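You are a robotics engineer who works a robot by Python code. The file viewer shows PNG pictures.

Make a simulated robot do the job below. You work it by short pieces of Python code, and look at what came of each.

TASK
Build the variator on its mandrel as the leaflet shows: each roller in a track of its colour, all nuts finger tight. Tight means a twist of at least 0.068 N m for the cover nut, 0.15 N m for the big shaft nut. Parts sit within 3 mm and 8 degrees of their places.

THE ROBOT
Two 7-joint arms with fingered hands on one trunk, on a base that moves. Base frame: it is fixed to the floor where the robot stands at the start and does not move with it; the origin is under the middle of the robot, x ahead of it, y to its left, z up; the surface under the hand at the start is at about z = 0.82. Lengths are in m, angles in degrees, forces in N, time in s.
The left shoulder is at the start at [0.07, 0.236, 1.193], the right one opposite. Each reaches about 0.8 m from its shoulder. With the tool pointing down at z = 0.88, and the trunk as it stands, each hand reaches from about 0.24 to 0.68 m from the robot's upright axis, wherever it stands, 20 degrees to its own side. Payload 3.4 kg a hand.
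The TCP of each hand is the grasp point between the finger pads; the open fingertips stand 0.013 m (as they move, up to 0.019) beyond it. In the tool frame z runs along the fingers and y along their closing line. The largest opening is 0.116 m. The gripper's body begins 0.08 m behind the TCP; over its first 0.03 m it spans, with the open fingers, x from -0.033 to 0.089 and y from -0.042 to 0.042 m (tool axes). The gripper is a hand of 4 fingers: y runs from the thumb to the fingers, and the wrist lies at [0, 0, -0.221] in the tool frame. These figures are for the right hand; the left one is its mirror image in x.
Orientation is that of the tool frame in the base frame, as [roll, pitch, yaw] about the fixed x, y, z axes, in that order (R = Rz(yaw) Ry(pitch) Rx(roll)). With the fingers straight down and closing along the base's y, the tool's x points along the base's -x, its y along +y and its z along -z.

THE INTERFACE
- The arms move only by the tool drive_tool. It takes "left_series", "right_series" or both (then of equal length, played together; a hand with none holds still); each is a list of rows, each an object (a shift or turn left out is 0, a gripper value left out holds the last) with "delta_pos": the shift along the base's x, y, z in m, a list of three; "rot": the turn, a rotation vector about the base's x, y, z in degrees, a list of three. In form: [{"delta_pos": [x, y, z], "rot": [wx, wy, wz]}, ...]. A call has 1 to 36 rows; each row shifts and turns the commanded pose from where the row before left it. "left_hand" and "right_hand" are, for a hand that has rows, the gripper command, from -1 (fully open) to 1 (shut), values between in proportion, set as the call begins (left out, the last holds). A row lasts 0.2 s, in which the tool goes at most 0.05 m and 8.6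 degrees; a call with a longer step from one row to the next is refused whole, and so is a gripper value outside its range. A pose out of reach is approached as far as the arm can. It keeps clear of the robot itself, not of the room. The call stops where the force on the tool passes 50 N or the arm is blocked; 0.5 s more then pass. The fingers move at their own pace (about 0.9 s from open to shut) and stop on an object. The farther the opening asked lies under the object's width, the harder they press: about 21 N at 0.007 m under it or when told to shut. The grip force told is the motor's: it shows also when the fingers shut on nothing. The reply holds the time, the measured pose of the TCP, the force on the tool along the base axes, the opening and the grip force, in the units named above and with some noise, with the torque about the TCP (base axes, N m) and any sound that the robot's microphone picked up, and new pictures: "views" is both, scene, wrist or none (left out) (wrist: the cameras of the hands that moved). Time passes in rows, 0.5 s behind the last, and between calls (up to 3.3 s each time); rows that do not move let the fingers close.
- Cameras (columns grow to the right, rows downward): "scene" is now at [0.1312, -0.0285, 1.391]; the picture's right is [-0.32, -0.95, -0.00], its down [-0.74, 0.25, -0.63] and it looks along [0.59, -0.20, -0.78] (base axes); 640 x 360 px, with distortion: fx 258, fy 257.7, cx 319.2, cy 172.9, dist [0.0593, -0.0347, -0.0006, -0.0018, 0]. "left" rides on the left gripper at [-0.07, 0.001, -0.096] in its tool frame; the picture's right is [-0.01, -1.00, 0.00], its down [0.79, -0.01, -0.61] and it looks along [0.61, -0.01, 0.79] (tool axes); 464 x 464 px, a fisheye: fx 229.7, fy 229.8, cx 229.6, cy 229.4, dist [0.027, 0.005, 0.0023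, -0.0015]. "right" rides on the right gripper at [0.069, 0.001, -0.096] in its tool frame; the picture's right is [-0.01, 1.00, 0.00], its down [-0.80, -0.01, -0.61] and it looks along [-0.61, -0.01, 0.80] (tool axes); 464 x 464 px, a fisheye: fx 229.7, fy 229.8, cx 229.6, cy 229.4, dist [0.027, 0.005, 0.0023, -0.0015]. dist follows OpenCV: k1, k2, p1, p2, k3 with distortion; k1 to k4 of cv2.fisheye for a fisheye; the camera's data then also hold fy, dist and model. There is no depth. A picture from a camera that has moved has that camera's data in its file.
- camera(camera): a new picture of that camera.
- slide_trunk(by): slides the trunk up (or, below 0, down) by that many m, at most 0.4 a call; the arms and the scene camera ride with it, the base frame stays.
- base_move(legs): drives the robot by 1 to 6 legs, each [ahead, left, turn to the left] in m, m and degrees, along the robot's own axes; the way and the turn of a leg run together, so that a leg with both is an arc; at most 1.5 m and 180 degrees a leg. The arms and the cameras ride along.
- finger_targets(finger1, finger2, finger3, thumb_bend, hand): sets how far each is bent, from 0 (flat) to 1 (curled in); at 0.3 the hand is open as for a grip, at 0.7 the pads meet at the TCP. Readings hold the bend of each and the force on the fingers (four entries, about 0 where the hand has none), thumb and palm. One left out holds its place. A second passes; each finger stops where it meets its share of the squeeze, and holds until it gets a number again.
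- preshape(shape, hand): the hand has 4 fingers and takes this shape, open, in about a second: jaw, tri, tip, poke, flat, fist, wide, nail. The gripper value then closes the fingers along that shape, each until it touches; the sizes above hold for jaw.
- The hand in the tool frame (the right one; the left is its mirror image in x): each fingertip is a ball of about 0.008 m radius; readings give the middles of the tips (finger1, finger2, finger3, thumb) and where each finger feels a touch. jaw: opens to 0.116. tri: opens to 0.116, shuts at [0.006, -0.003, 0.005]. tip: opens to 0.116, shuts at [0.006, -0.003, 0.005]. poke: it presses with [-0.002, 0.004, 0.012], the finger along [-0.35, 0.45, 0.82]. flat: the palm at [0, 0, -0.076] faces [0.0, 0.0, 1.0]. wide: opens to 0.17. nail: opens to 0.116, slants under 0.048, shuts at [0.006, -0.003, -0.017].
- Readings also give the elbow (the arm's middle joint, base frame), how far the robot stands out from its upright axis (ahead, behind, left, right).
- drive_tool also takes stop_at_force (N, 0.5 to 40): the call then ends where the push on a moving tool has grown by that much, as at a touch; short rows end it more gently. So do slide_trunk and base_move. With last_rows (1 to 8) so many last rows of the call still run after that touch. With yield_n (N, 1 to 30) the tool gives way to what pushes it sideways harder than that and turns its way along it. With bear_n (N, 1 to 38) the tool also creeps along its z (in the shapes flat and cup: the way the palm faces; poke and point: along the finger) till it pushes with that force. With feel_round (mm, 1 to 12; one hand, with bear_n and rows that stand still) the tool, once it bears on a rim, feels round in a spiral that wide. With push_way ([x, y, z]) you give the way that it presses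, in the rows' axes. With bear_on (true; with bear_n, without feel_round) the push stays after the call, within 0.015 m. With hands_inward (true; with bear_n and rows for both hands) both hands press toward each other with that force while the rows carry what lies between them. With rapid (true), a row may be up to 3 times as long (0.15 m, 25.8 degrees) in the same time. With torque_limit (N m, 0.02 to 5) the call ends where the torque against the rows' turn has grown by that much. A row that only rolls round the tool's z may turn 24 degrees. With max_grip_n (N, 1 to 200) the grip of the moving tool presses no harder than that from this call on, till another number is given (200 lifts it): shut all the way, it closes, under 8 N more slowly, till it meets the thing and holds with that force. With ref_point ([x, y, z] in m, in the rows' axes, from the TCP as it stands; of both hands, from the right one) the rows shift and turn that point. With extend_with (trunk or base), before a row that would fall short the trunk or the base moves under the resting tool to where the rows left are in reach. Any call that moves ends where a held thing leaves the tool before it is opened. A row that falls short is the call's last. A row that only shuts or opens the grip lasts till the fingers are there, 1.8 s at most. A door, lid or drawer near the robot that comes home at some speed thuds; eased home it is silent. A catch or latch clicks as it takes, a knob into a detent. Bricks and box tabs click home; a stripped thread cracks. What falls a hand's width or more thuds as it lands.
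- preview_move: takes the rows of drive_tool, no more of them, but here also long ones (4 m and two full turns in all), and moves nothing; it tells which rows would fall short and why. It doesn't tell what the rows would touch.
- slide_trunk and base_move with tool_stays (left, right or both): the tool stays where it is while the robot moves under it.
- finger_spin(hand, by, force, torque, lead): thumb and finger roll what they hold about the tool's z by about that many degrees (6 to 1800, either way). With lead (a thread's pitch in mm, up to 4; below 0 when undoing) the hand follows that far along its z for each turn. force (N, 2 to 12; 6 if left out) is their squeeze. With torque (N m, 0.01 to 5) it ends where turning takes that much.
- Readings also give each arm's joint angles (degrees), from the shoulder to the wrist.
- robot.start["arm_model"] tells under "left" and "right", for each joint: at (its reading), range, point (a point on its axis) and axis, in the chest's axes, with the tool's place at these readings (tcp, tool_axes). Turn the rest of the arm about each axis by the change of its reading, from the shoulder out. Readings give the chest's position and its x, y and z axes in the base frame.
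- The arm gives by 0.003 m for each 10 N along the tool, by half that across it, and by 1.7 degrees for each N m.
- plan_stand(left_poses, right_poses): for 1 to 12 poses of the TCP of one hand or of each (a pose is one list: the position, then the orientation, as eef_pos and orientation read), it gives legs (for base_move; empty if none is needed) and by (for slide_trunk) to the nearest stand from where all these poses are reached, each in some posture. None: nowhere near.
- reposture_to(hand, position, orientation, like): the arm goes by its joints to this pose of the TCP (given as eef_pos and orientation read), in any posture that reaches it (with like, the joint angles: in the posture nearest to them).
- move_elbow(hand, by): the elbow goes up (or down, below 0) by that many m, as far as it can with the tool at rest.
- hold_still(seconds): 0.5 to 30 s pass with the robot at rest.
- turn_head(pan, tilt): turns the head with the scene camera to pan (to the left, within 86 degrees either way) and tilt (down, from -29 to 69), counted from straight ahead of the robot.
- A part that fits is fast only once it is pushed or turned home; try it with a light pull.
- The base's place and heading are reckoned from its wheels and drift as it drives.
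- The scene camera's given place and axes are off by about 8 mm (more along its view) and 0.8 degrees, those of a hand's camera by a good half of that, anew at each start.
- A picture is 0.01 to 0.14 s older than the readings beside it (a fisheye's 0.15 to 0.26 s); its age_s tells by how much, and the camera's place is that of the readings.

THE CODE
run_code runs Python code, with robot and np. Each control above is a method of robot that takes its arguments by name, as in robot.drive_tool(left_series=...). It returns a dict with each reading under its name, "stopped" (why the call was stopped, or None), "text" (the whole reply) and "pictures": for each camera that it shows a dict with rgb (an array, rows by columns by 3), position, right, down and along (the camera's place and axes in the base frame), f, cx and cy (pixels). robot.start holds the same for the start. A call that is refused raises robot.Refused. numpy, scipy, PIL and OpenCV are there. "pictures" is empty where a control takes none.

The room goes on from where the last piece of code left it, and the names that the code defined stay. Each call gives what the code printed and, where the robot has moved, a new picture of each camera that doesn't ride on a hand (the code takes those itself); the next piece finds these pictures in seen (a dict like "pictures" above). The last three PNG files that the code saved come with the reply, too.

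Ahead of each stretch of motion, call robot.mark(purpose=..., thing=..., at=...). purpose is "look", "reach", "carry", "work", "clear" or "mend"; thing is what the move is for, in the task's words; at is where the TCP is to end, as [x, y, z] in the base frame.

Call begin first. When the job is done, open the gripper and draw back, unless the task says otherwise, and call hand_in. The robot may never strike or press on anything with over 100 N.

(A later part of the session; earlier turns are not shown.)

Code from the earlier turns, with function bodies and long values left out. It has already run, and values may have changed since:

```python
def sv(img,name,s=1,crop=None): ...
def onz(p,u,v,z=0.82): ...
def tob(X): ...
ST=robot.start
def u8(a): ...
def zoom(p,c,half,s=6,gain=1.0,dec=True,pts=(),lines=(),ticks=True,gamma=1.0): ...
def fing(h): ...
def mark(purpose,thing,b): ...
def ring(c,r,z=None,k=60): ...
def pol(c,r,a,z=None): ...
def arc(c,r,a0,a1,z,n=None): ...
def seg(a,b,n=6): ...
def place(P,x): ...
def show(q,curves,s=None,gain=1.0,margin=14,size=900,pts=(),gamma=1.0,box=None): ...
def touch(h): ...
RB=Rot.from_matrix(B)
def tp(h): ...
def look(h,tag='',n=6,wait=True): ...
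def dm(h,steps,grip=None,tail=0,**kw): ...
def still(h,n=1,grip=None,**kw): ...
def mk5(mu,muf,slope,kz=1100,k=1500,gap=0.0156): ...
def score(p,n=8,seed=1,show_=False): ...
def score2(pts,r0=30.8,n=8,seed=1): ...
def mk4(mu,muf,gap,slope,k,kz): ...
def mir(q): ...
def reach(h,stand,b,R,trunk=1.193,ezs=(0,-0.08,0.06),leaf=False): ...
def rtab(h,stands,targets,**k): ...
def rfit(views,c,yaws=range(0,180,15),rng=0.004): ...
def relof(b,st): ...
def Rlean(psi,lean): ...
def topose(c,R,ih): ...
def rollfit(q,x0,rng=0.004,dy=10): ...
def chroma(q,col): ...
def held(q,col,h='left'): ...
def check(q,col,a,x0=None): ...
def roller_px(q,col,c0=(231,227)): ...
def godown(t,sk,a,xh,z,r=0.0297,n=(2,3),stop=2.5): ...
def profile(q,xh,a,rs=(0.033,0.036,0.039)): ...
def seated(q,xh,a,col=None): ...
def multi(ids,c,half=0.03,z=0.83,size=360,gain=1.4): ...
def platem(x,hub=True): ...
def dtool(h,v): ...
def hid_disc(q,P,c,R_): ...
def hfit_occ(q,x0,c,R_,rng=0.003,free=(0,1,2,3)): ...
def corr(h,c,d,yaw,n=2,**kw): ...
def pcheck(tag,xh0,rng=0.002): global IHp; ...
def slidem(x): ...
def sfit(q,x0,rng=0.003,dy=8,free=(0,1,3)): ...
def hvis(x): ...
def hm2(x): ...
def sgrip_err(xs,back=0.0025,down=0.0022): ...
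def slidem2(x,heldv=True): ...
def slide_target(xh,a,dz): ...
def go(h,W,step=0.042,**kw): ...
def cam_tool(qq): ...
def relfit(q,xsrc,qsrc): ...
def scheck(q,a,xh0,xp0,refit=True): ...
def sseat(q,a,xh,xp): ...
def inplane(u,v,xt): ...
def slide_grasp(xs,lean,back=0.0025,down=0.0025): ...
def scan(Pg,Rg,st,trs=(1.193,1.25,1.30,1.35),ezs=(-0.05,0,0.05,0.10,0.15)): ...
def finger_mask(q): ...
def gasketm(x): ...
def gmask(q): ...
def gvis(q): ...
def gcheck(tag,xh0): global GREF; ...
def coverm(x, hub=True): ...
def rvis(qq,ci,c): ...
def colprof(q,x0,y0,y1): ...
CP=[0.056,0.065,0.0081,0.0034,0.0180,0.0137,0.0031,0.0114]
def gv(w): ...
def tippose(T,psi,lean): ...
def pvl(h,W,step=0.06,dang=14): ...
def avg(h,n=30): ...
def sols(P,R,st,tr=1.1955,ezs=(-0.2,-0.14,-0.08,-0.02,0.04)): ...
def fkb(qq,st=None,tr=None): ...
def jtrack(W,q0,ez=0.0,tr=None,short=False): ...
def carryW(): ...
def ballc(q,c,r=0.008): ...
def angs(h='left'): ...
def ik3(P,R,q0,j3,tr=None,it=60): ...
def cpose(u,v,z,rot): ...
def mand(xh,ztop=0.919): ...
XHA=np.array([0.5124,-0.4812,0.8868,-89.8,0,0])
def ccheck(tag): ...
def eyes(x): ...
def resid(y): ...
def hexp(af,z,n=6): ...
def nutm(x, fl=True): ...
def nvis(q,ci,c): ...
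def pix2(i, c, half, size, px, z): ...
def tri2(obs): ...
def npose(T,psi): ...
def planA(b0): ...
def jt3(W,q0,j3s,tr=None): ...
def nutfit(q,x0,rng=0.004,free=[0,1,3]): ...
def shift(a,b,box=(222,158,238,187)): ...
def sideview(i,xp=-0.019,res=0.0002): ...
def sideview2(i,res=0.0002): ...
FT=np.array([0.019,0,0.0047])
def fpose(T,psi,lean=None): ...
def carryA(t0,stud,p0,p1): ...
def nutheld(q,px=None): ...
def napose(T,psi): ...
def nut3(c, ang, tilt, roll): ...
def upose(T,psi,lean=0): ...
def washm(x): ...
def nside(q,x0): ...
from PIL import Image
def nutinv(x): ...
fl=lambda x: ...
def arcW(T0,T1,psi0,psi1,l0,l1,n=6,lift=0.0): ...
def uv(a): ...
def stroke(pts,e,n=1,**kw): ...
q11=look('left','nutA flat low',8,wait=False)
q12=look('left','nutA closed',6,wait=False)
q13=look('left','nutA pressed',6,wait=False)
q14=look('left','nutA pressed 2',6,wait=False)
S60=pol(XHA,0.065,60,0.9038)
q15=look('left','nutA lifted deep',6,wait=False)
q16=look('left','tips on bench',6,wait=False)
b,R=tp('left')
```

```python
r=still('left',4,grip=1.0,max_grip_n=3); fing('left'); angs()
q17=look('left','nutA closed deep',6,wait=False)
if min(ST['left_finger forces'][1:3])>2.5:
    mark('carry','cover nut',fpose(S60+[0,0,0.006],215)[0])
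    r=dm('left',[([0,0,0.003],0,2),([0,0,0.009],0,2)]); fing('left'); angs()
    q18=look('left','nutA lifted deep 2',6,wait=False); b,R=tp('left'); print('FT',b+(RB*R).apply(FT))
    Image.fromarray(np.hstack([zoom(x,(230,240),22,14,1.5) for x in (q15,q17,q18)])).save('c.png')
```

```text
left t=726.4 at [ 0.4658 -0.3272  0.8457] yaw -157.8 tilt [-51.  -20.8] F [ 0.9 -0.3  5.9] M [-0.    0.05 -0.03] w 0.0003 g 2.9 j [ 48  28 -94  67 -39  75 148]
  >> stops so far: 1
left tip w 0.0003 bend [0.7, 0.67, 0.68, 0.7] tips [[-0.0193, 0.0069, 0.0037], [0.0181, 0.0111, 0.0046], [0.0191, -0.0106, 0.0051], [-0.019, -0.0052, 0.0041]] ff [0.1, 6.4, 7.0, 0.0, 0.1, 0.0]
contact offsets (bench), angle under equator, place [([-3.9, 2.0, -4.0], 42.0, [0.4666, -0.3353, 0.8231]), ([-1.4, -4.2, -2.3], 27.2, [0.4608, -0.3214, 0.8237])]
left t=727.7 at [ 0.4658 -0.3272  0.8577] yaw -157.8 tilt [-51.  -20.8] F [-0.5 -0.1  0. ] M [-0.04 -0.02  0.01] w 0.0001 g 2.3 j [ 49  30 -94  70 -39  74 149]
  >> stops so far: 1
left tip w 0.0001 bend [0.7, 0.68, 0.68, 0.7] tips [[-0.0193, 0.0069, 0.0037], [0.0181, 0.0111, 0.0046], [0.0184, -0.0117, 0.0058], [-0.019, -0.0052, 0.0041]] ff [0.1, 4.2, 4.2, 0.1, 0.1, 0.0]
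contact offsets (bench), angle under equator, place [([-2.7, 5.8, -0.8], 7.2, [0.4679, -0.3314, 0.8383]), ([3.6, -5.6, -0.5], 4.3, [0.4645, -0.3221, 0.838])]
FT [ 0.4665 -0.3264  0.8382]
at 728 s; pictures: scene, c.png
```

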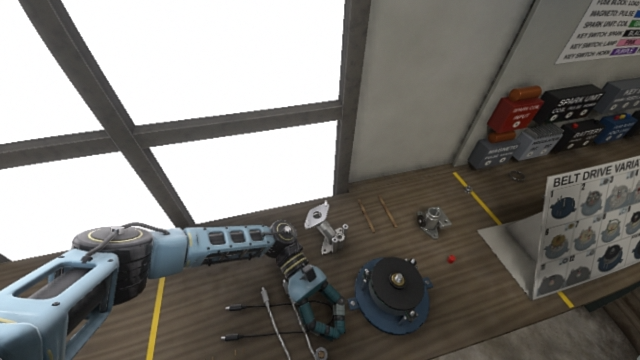

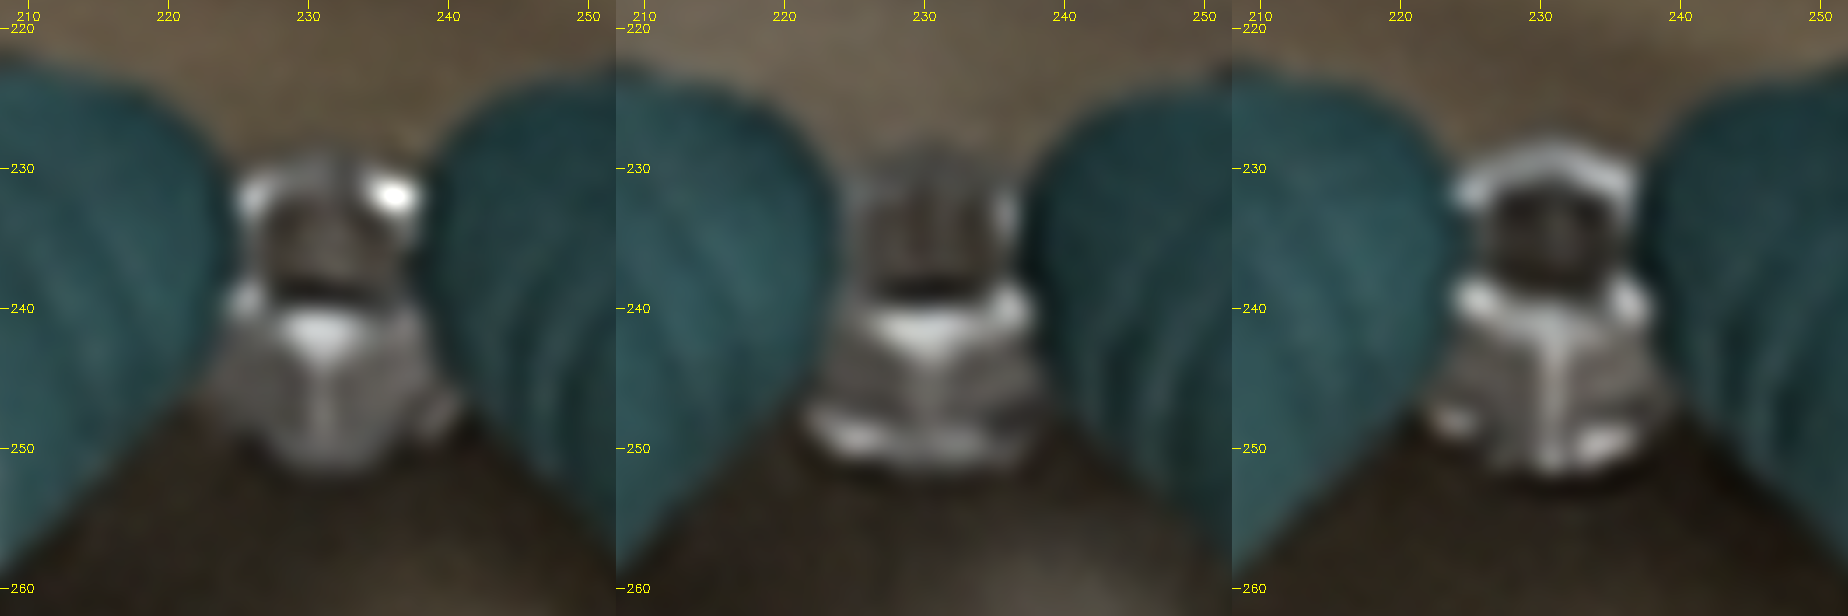

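```python
b,R=tp('left'); F=b+(RB*R).apply(FT)
W=[fpose(F+[0.004,-0.002,0.03],203),fpose([0.487,-0.345,0.915],207)]
r=go('left',W,step=0.009,dang=2); fing('left')
q19=look('left','nutA carry 1',6,wait=False)
Image.fromarray(np.hstack([zoom(x,(230,240),22,14,1.5) for x in (q18,q19)])).save('c.png'); sv(q19['rgb'],'a.png',2)
```

```text
preview left : every row is in reach
left t=730.4 at [ 0.4864 -0.3453  0.9346] yaw -153.0 tilt [-49.1 -25. ] F [ 0.1 -0.3 -0.4] M [-0.01 -0.05 -0.03] w 0.0001 g 2.9 j [ 55  37 -91  85 -36  70 160]
  >> stops so far: 1
left tip w 0.0001 bend [0.7, 0.68, 0.68, 0.7] tips [[-0.0193, 0.0069, 0.0037], [0.0181, 0.0111, 0.0046], [0.0184, -0.0117, 0.0058], [-0.019, -0.0052, 0.0041]] ff [0.0, 4.2, 4.2, 0.0, 0.1, 0.0]
at 730 s; pictures: scene, c.png, a.png
```

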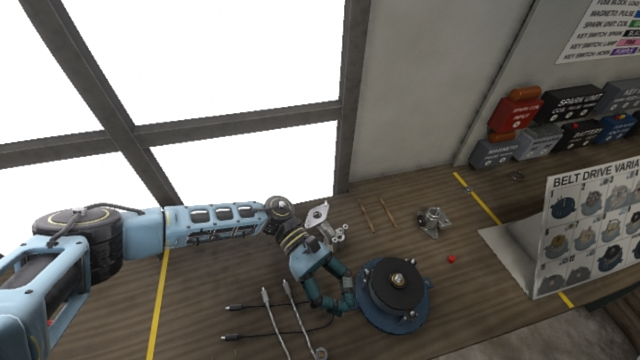

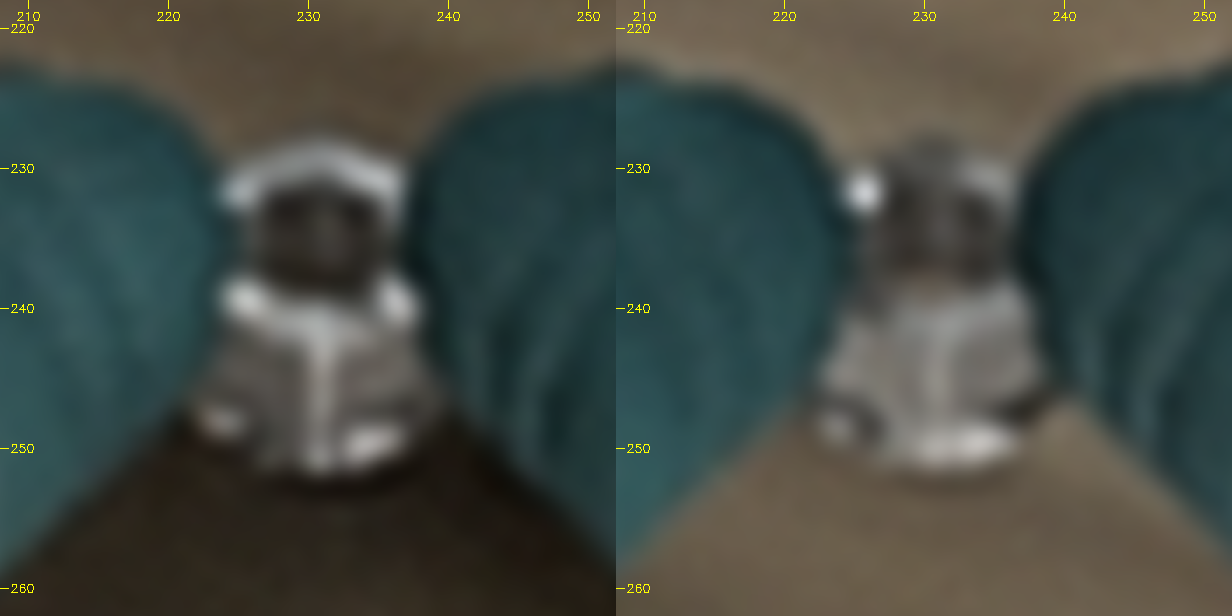

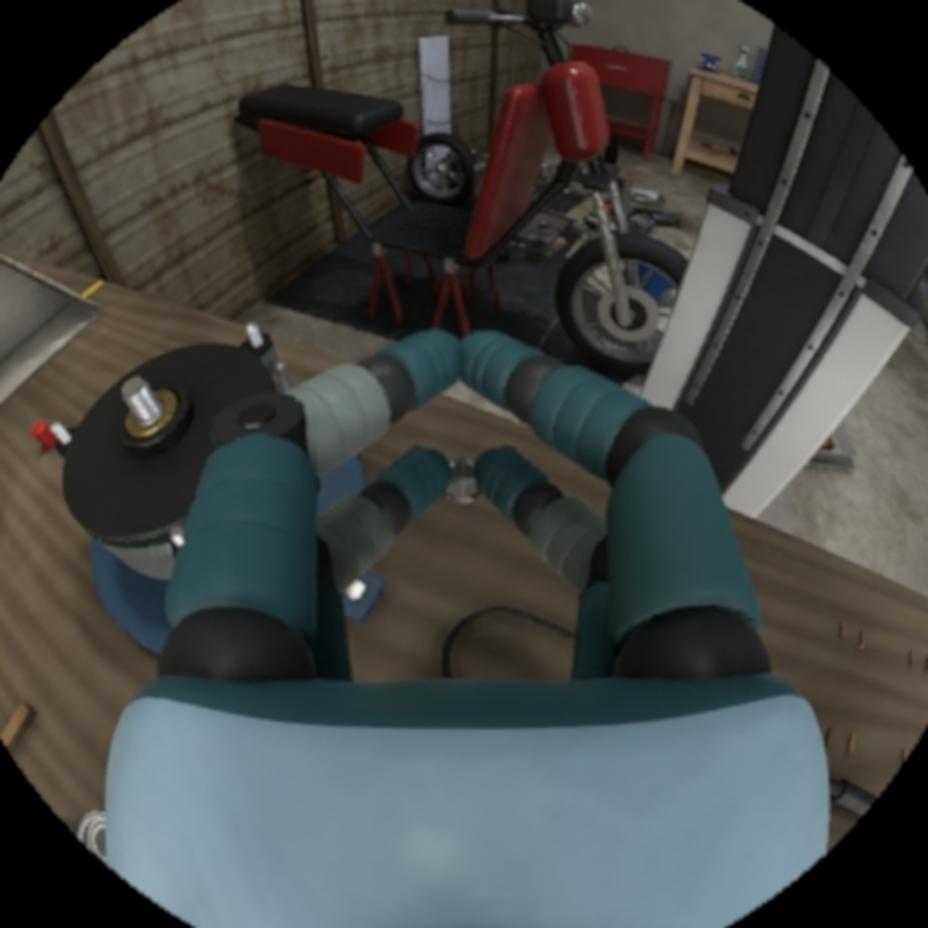

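```python
W=[fpose([0.505,-0.372,0.928],210),fpose(S60+[0,0,0.024],215)]
jt3(W,np.array(ST['left_joint angles']),[-92])
r=go('left',W,step=0.009,dang=2,tail=1); fing('left')
q20=look('left','nutA over stud60',10,wait=False)
def stud(c,zb=0.8917): return [ring(np.r_[c[:2],c[2]],0.0025,k=24),ring(np.r_[c[:2],zb],0.0025,k=24)]
Image.fromarray(show(q20,stud(S60)+[ballc(q20,fpose(S60,0)[0]*0+tp('left')[0]+(RB*tp('left')[1]).apply(FT),0.0002)],gain=1.4,margin=12,size=900)).save('c.png'); sv(q20['rgb'],'a.png',2)
```

```text
[59, 34, -92, 80, -33, 69, 161] m 11 e 0.000 tcp [ 0.504 -0.372  0.948] wrist [ 0.689 -0.266  1.009] elb [ 0.6  -0.    1.14]
[61, 24, -92, 64, -29, 70, 161] m 11 e 0.000 tcp [ 0.544 -0.425  0.947] wrist [ 0.719 -0.303  1.008] elb [ 0.6  -0.05  1.14]
preview left : every row is in reach
left t=733.4 at [ 0.5443 -0.4253  0.9474] yaw -145.0 tilt [-45.1 -31.6] F [ 0.6  0.2 -0.3] M [-0.02  0.05 -0.03] w 0.0001 g 3.0 j [ 58  24 -88  66 -33  70 163]
  >> stops so far: 1
left tip w 0.0001 bend [0.7, 0.68, 0.68, 0.7] tips [[-0.0193, 0.0069, 0.0037], [0.0181, 0.0111, 0.0046], [0.0184, -0.0117, 0.0058], [-0.019, -0.0052, 0.0041]] ff [0.0, 4.2, 4.3, 0.0, 0.0, 0.0]
at 733 s; pictures: scene, c.png, a.png
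```

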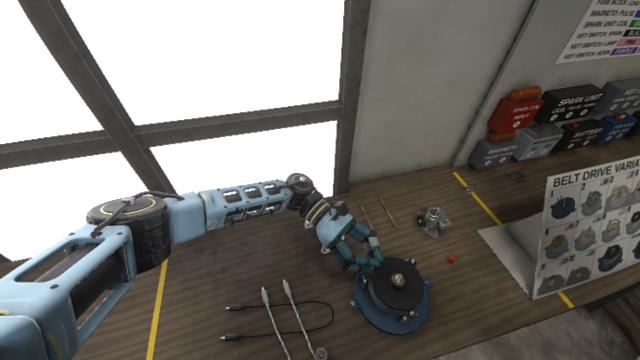

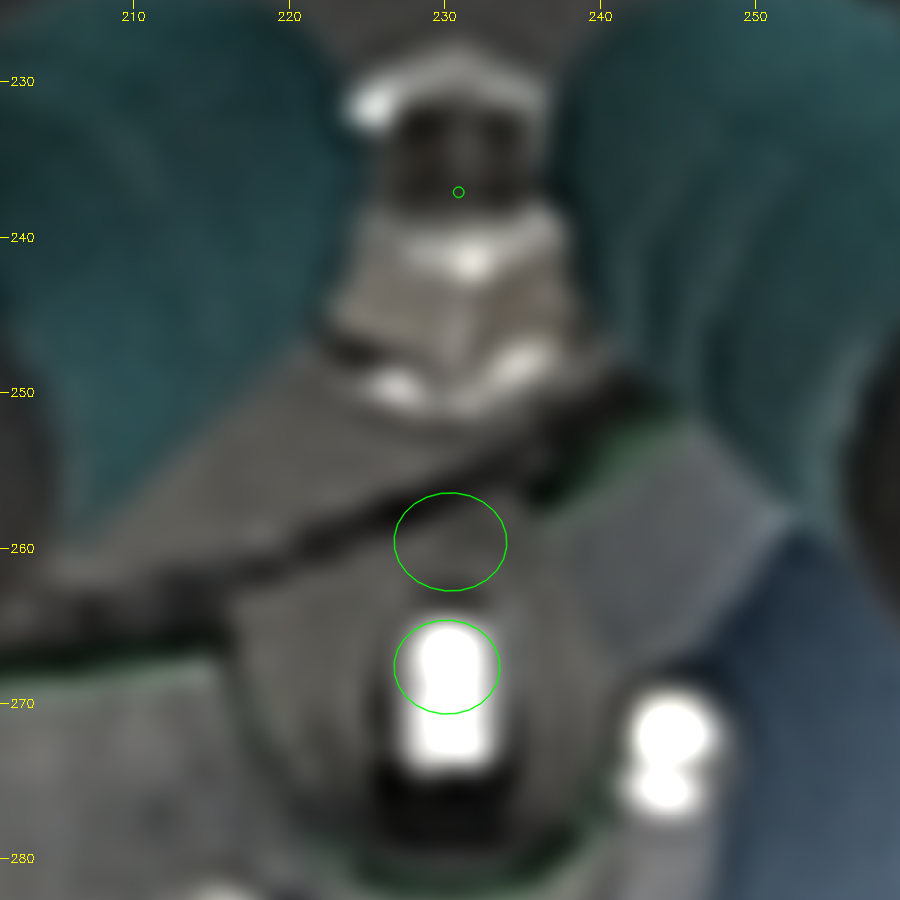

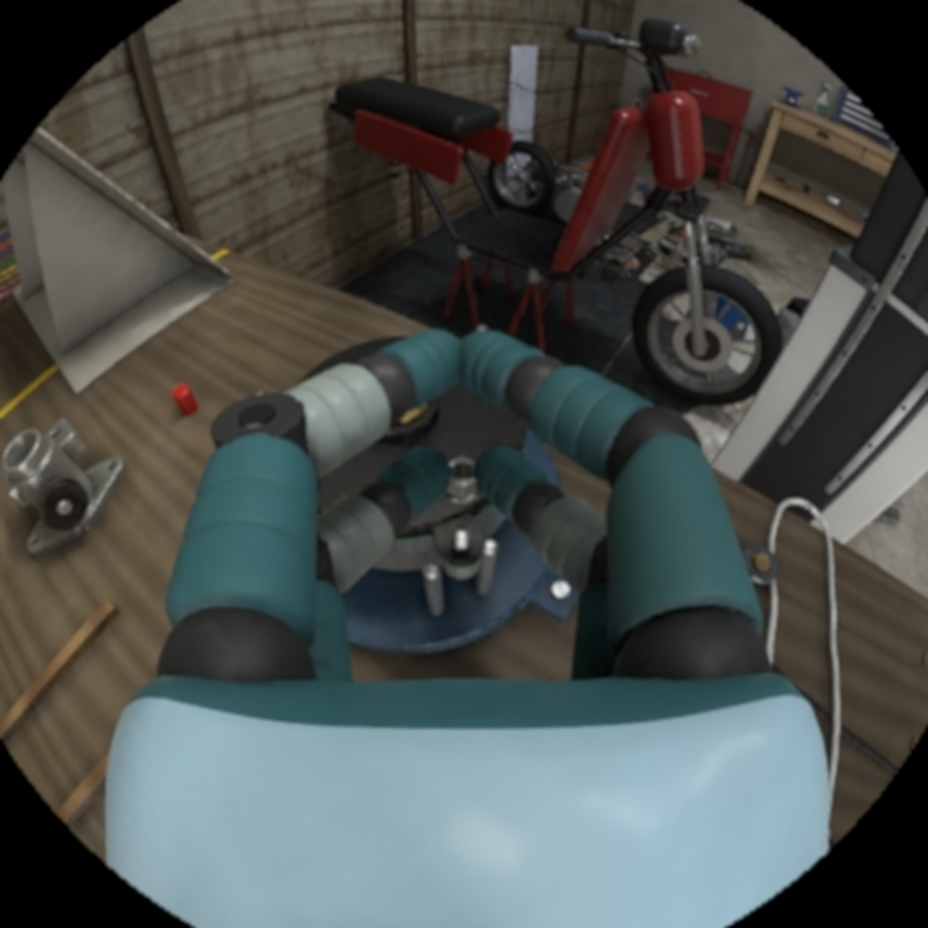

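```python
Image.fromarray(np.hstack([zoom(q20,(230,269),16,20,1.0,dec=False),zoom(q20,(230,269),16,20,2.5,dec=False),zoom(q20,(230,269),16,20,1.0,dec=True,gamma=0.6)])).save('c.png')
np.set_printoptions(linewidth=200); print(np.round(q20['rgbf'][256:284,223:238].mean(2)).astype(int))
print(CP)
```

```text
[[ 62  60  56  51  47  42  35  29  27  29  31  31  26  19  18]
 [ 58  53  44  35  27  25  24  26  30  36  41  40  34  26  29]
 [ 43  38  31  24  21  25  31  36  40  43  46  48  44  42  46]
 [ 32  32  32  34  37  41  45  46  46  47  49  50  50  51  55]
 [ 34  39  45  48  51  54  54  52  51  51  52  52  53  55  58]
 [ 45  51  56  59  59  58  56  54  53  55  55  55  55  57  58]
 [ 56  59  61  63  62  58  53  51  50  54  57  58  58  60  60]
 [ 60  61  62  64  63  58  54  50  50  53  59  62  62  61  61]
 [ 61  62  62  63  65  69  76  80  77  71  70  70  67  63  62]
 [ 61  62  63  64  72  94 124 141 136 114  92  78  70  65  63]
 [ 62  63  62  64  82 122 168 195 189 155 113  84  71  66  65]
 [ 63  63  61  63  88 137 189 219 213 176 125  87  72  66  65]
 [ 63  62  58  60  89 136 188 219 215 179 129  89  72  66  65]
 [ 63  62  54  55  86 132 182 212 210 177 128  88  70  65  64]
 [ 61  59  50  50  84 134 184 212 207 174 125  83  64  62  62]
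 [ 57  56  48  48  84 136 184 210 204 171 122  78  58  58  59]
 [ 52  52  47  47  80 130 174 198 194 164 115  71  52  53  55]
 [ 48  47  43  43  68 112 148 167 164 141  98  59  46  50  52]
 [ 44  41  35  29  45  76  99 107 104  90  63  40  40  48  50]
 [ 39  35  28  18  21  37  48  48  43  39  29  27  37  45  48]
 [ 35  31  24  15  12  16  19  17  16  16  17  25  35  42  44]
 [ 32  28  22  16  13  13  13  13  13  13  16  24  32  36  38]
 [ 33  29  24  19  14  14  15  15  15  15  17  23  28  30  31]
 [ 38  33  28  24  22  20  20  21  21  21  22  25  27  26  27]
 [ 47  40  32  30  30  30  30  32  32  31  31  30  28  28  36]
 [ 55  48  38  34  34  35  36  37  37  38  38  36  35  41  54]
 [ 62  60  54  49  45  45  45  45  46  48  50  52  56  63  70]
 [ 65  70  71  68  65  66  67  67  68  70  73  75  77  79  80]]
[0.056, 0.065, 0.0081, 0.0034, 0.018, 0.0137, 0.0031, 0.0114]
at 733 s; pictures: c.png
```

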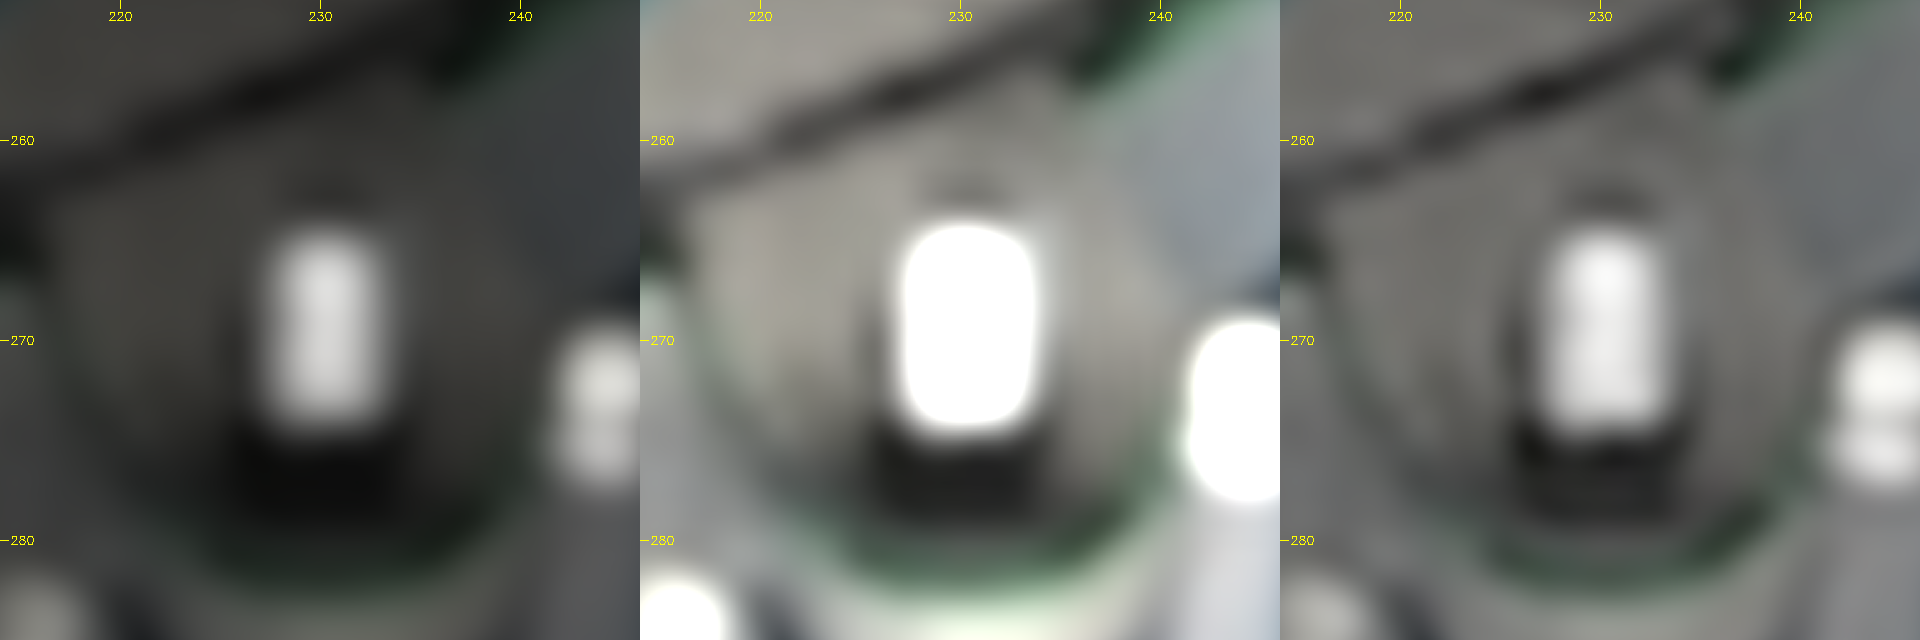

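```python
def nutv(x):
    # visible edges of a held nut: top hex, bore, front half of the flange; x yaw: a flat's normal (psi+90)
    L=hexp(0.010,0)+[arc((0,0),0.0029,0,360,0,20),arc((0,0),0.0064,40,140,-0.0074,16),seg((0,0.00577,0),(0,0.00577,-0.007),6)]
    return [place(P,x) for P in L]
def nuth(q,px,dz,tilt,psi):
    b,R=tp('left'); z=(b+(RB*R).apply(FT))[2]+dz; ax=uv(psi+90)*tilt
    return np.r_[tob(onz(q,*px,z))[:2],z,psi+90,ax[0],ax[1]]
avg=dict(q20); avg['rgbf']=np.mean([x['rgbf'] for x in (q18,q19,q20)],0); avg['rgb']=u8(avg['rgbf'])
for k in list(avg):
    if k.startswith('dec') or k.startswith('_'): avg.pop(k)
ims=[show(avg,nutv(nuth(q20,(231,234.8),0.0023,t,215)),gain=1.6,margin=3,size=450) for t in (-10,0,10,20)]
x16=nutfit(q16,np.r_[tob(onz(q16,230.8,235.4,0.8289)),292,0,0],0.001)
ims2=[show(q16,nutv(np.r_[x16[:3],292,uv(292)[:2]*t]),gain=1.2,margin=3,size=450) for t in (-10,0,10,20)]
Image.fromarray(np.vstack([np.hstack(ims),np.hstack(ims2)])).save('c.png')
```

```text
fit [0.4674, -0.3266, 0.8289, 289.1025, 0.0, 0.0] n 56 med px 0.14 sd [0.12, 0.1, 3.13]
at 733 s; pictures: c.png
```

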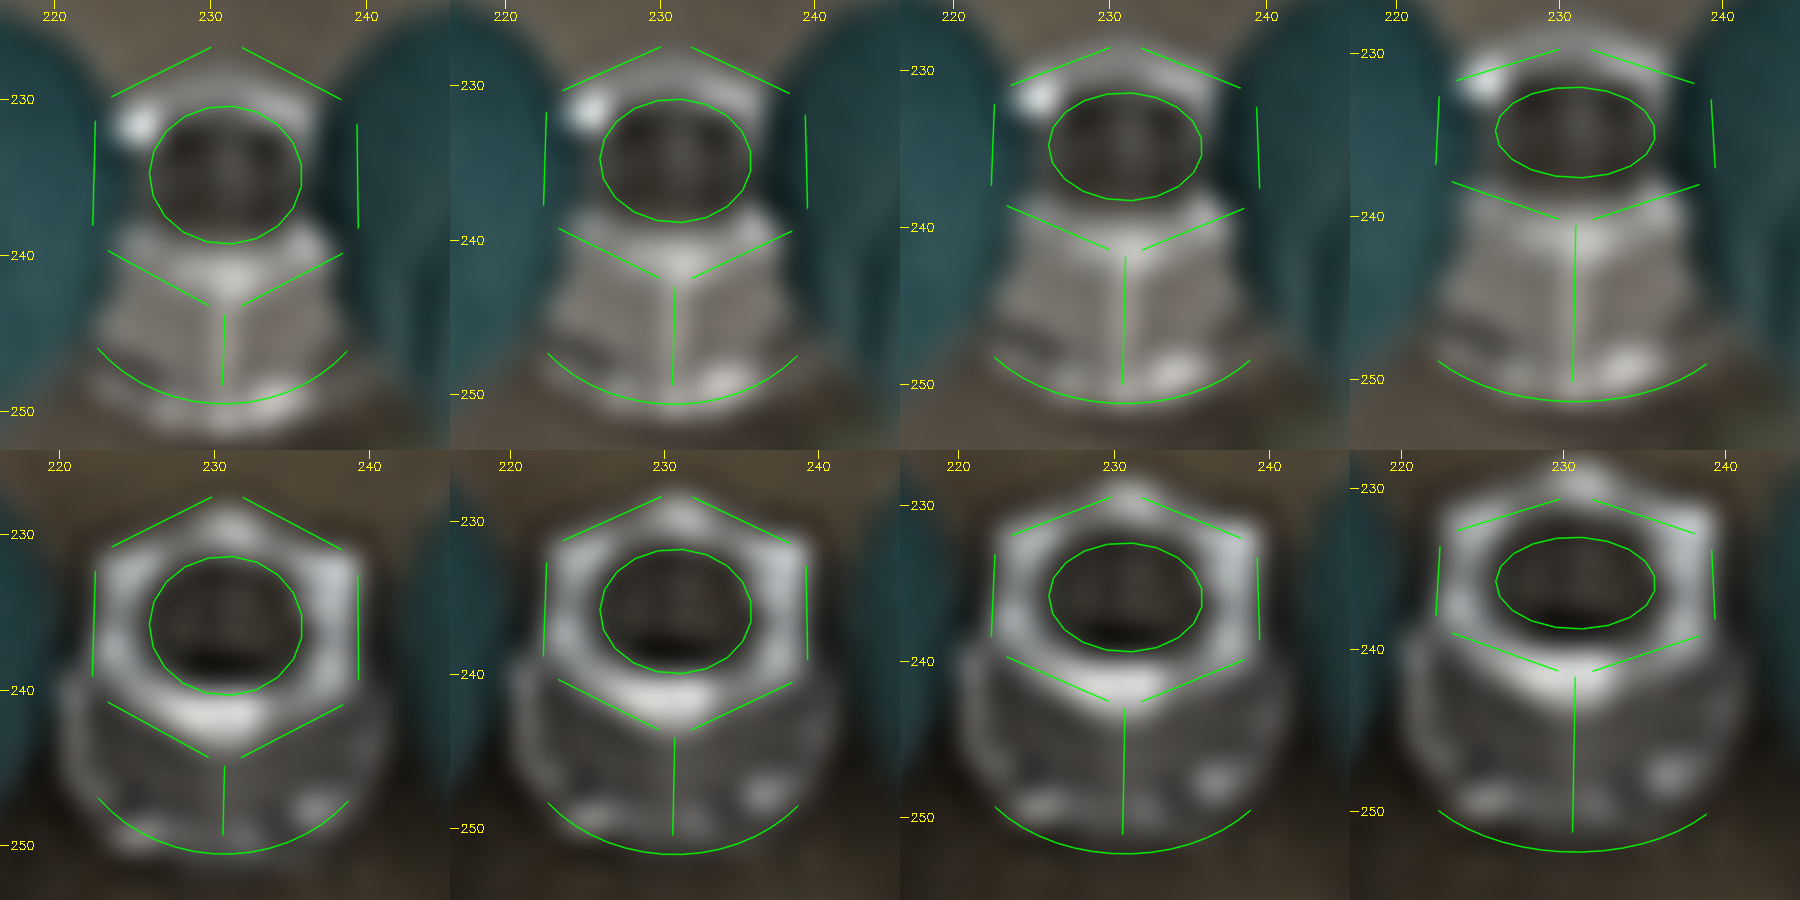

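```python
st=tob(onz(q20,230.4,262.4,0.9038)); print('stud',st,np.round((st-S60)*1e3,1))
xc=np.r_[XHA[:2]+(st-S60)[:2],0.8917,60.2,0,0]; xh=np.r_[XHA[:2]+(st-S60)[:2],XHA[2:]]
pins=[ring(pol(xh,0.068,60.2+a,0.88),0.003,k=16) for a in (-11,11)]
cm=coverm(xc)
Image.fromarray(np.hstack([show(q20,cm+mand(xh)+pins+stud(st),gain=2.2,margin=4,size=900,box=np.concatenate(pins+stud(st)+[cm[3]])),show(q20,cm+mand(xh),gain=2.2,margin=4,size=900)])).save('c.png')
xn=nuth(q20,(231,234.8),0.0023,3.5,215); nb=place(np.array([[0,0,-0.0083]]),xn)[0]; print('nut top',xn[:3],'bottom',nb,'stud-nutbottom along/side/z',np.round(np.array([(st-nb)@uv(215),(st-nb)@uv(305),(st-nb)[2]])*1e3,1))
```

```text
stud [ 0.5467 -0.4236  0.9038] [1.8 1.3 0. ]
nut top [ 0.544  -0.4256  0.9316] bottom [ 0.5444 -0.4253  0.9233] stud-nutbottom along/side/z [ -2.8  -0.  -19.5]
at 733 s; pictures: c.png
```

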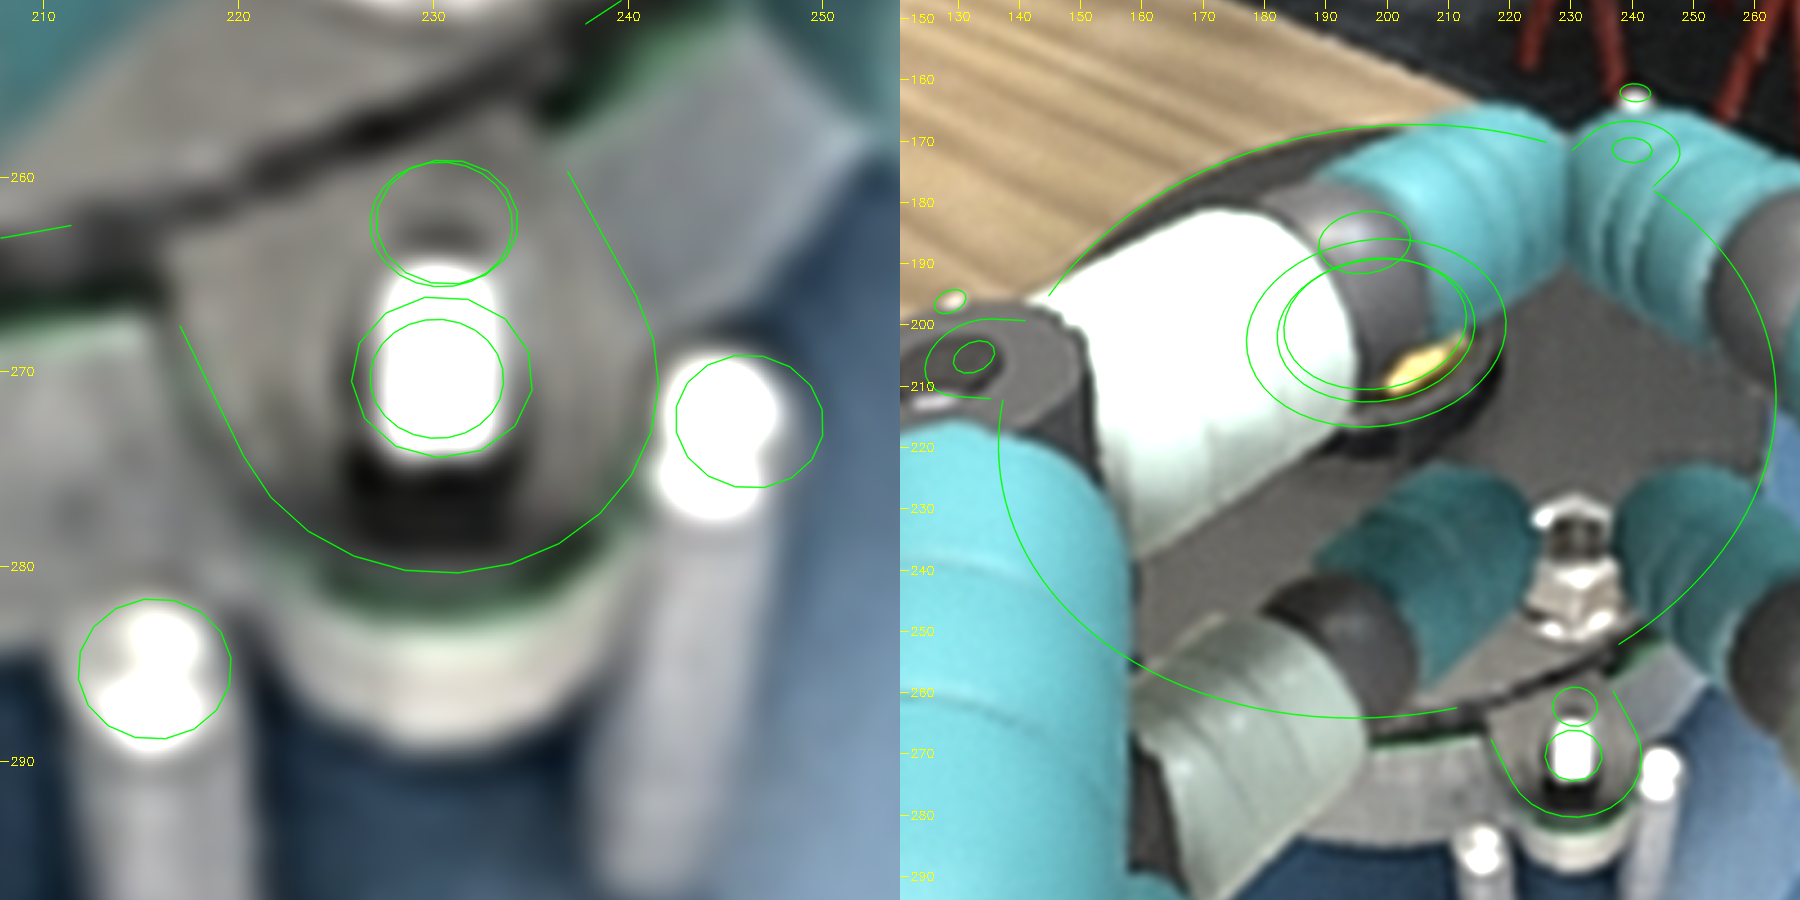

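```python
d=st-nb+[0,0,0.0025]
mark('carry','cover nut',tp('left')[0]+d-[0,0,0.006])
r=dm('left',[(d*[0.6,0.6,0.25],0,1),(d*[0.4,0.4,0.4],0,1),(d*[0,0,0.25],0,1),(d*[0,0,0.1],0,1)],tail=1); fing('left')
q21=look('left','nutA low over stud60',10,wait=False)
xn=nuth(q21,(231,234.8),0.0023,3.5,215); nb=place(np.array([[0,0,-0.0083]]),xn)[0]; print('nut top',xn[:3],'bottom',nb,'stud-nutbottom along/side/z',np.round(np.array([(st-nb)@uv(215),(st-nb)@uv(305),(st-nb)[2]])*1e3,1))
Image.fromarray(np.hstack([show(q21,[cm[3],cm[4]]+stud(st)+nutv(xn),gain=1.2,margin=4,size=900),show(q21,cm+mand(xh),gain=2.2,margin=4,size=900)])).save('c.png')
```

```text
left t=734.4 at [ 0.5459 -0.4243  0.9318] yaw -145.0 tilt [-45.2 -31.6] F [-0.3  0.  -0.1] M [0.03 0.02 0.  ] w 0.0001 g 3.0 j [ 57  22 -88  62 -33  72 161]
  >> stops so far: 1
left tip w 0.0001 bend [0.7, 0.68, 0.68, 0.7] tips [[-0.0193, 0.0069, 0.0037], [0.0181, 0.0111, 0.0046], [0.0184, -0.0117, 0.0058], [-0.019, -0.0052, 0.0041]] ff [0.0, 4.3, 4.2, 0.0, 0.1, 0.0]
nut top [ 0.5467 -0.4241  0.915 ] bottom [ 0.5471 -0.4238  0.9068] stud-nutbottom along/side/z [ 0.2 -0.4 -3. ]
at 734 s; pictures: scene, c.png
```

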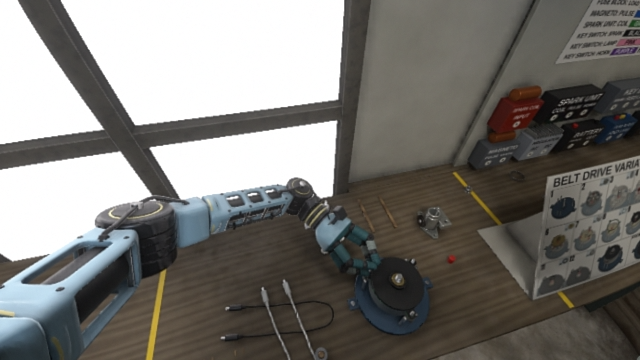

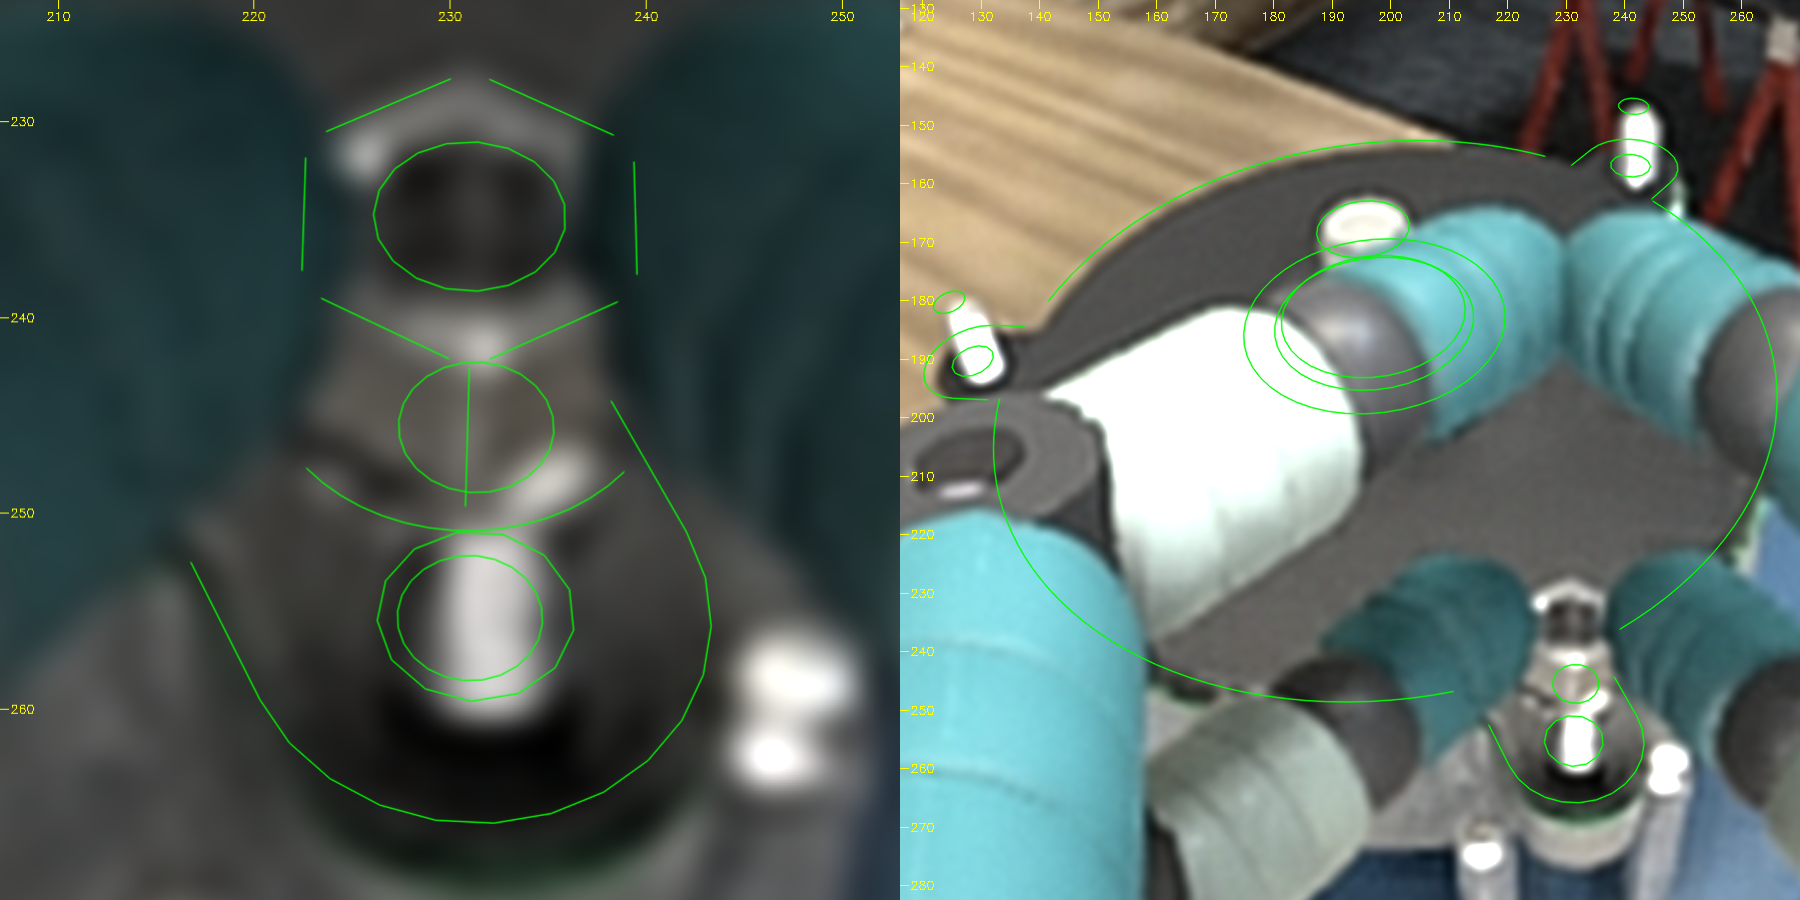

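```python
r=dm('left',[(0.0008*uv(125)+[0,0,-0.002],0,2)])
r=dm('left',[([0,0,-0.006],0,9)],stop_at_force=2.0); fing('left')
q22=look('left','nutA on stud60',10,wait=True)
xn=nuth(q22,(231,234.8),0.0023,3.5,215); nb=place(np.array([[0,0,-0.0083]]),xn)[0]; print('nut top',xn[:3],'bottom',nb,'stud-nutbottom along/side/z',np.round(np.array([(st-nb)@uv(215),(st-nb)@uv(305),(st-nb)[2]])*1e3,1)); touch('left')
Image.fromarray(np.hstack([show(q22,[cm[3],cm[4]]+stud(st)+nutv(xn),gain=1.2,margin=4,size=900),show(q22,cm+mand(xh),gain=2.2,margin=4,size=900)])).save('c.png')
```

```text
left t=735.1 at [ 0.5458 -0.4239  0.9303] yaw -145.0 tilt [-45.2 -31.6] F [-0.4  1.4 -1.1] M [-0.05  0.02  0.01] w 0.0001 g 3.0 j [ 57  22 -88  62 -33  72 160]
  >> stops so far: 1
left t=737.2 at [ 0.5458 -0.4239  0.9243] yaw -145.0 tilt [-45.2 -31.6] F [ 0.6 -0.5  1.2] M [-0.04  0.02  0.  ] w 0.0001 g 2.9 j [ 56  22 -88  60 -33  72 159]
  >> stops so far: 1
left tip w 0.0001 bend [0.7, 0.68, 0.68, 0.7] tips [[-0.0193, 0.0069, 0.0037], [0.0181, 0.0111, 0.0046], [0.0184, -0.0117, 0.0058], [-0.019, -0.0052, 0.0041]] ff [0.0, 4.4, 4.1, 0.1, 0.0, 0.0]
nut top [ 0.5463 -0.4232  0.906 ] bottom [ 0.5467 -0.4229  0.8978] stud-nutbottom along/side/z [0.4 0.6 6. ]
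touch [None, [0.018, 0.0052, 0.0048], [0.0196, -0.0046, 0.0054], None] meanF [-0.19 -1.08  0.28]
at 738 s; pictures: scene, c.png
```

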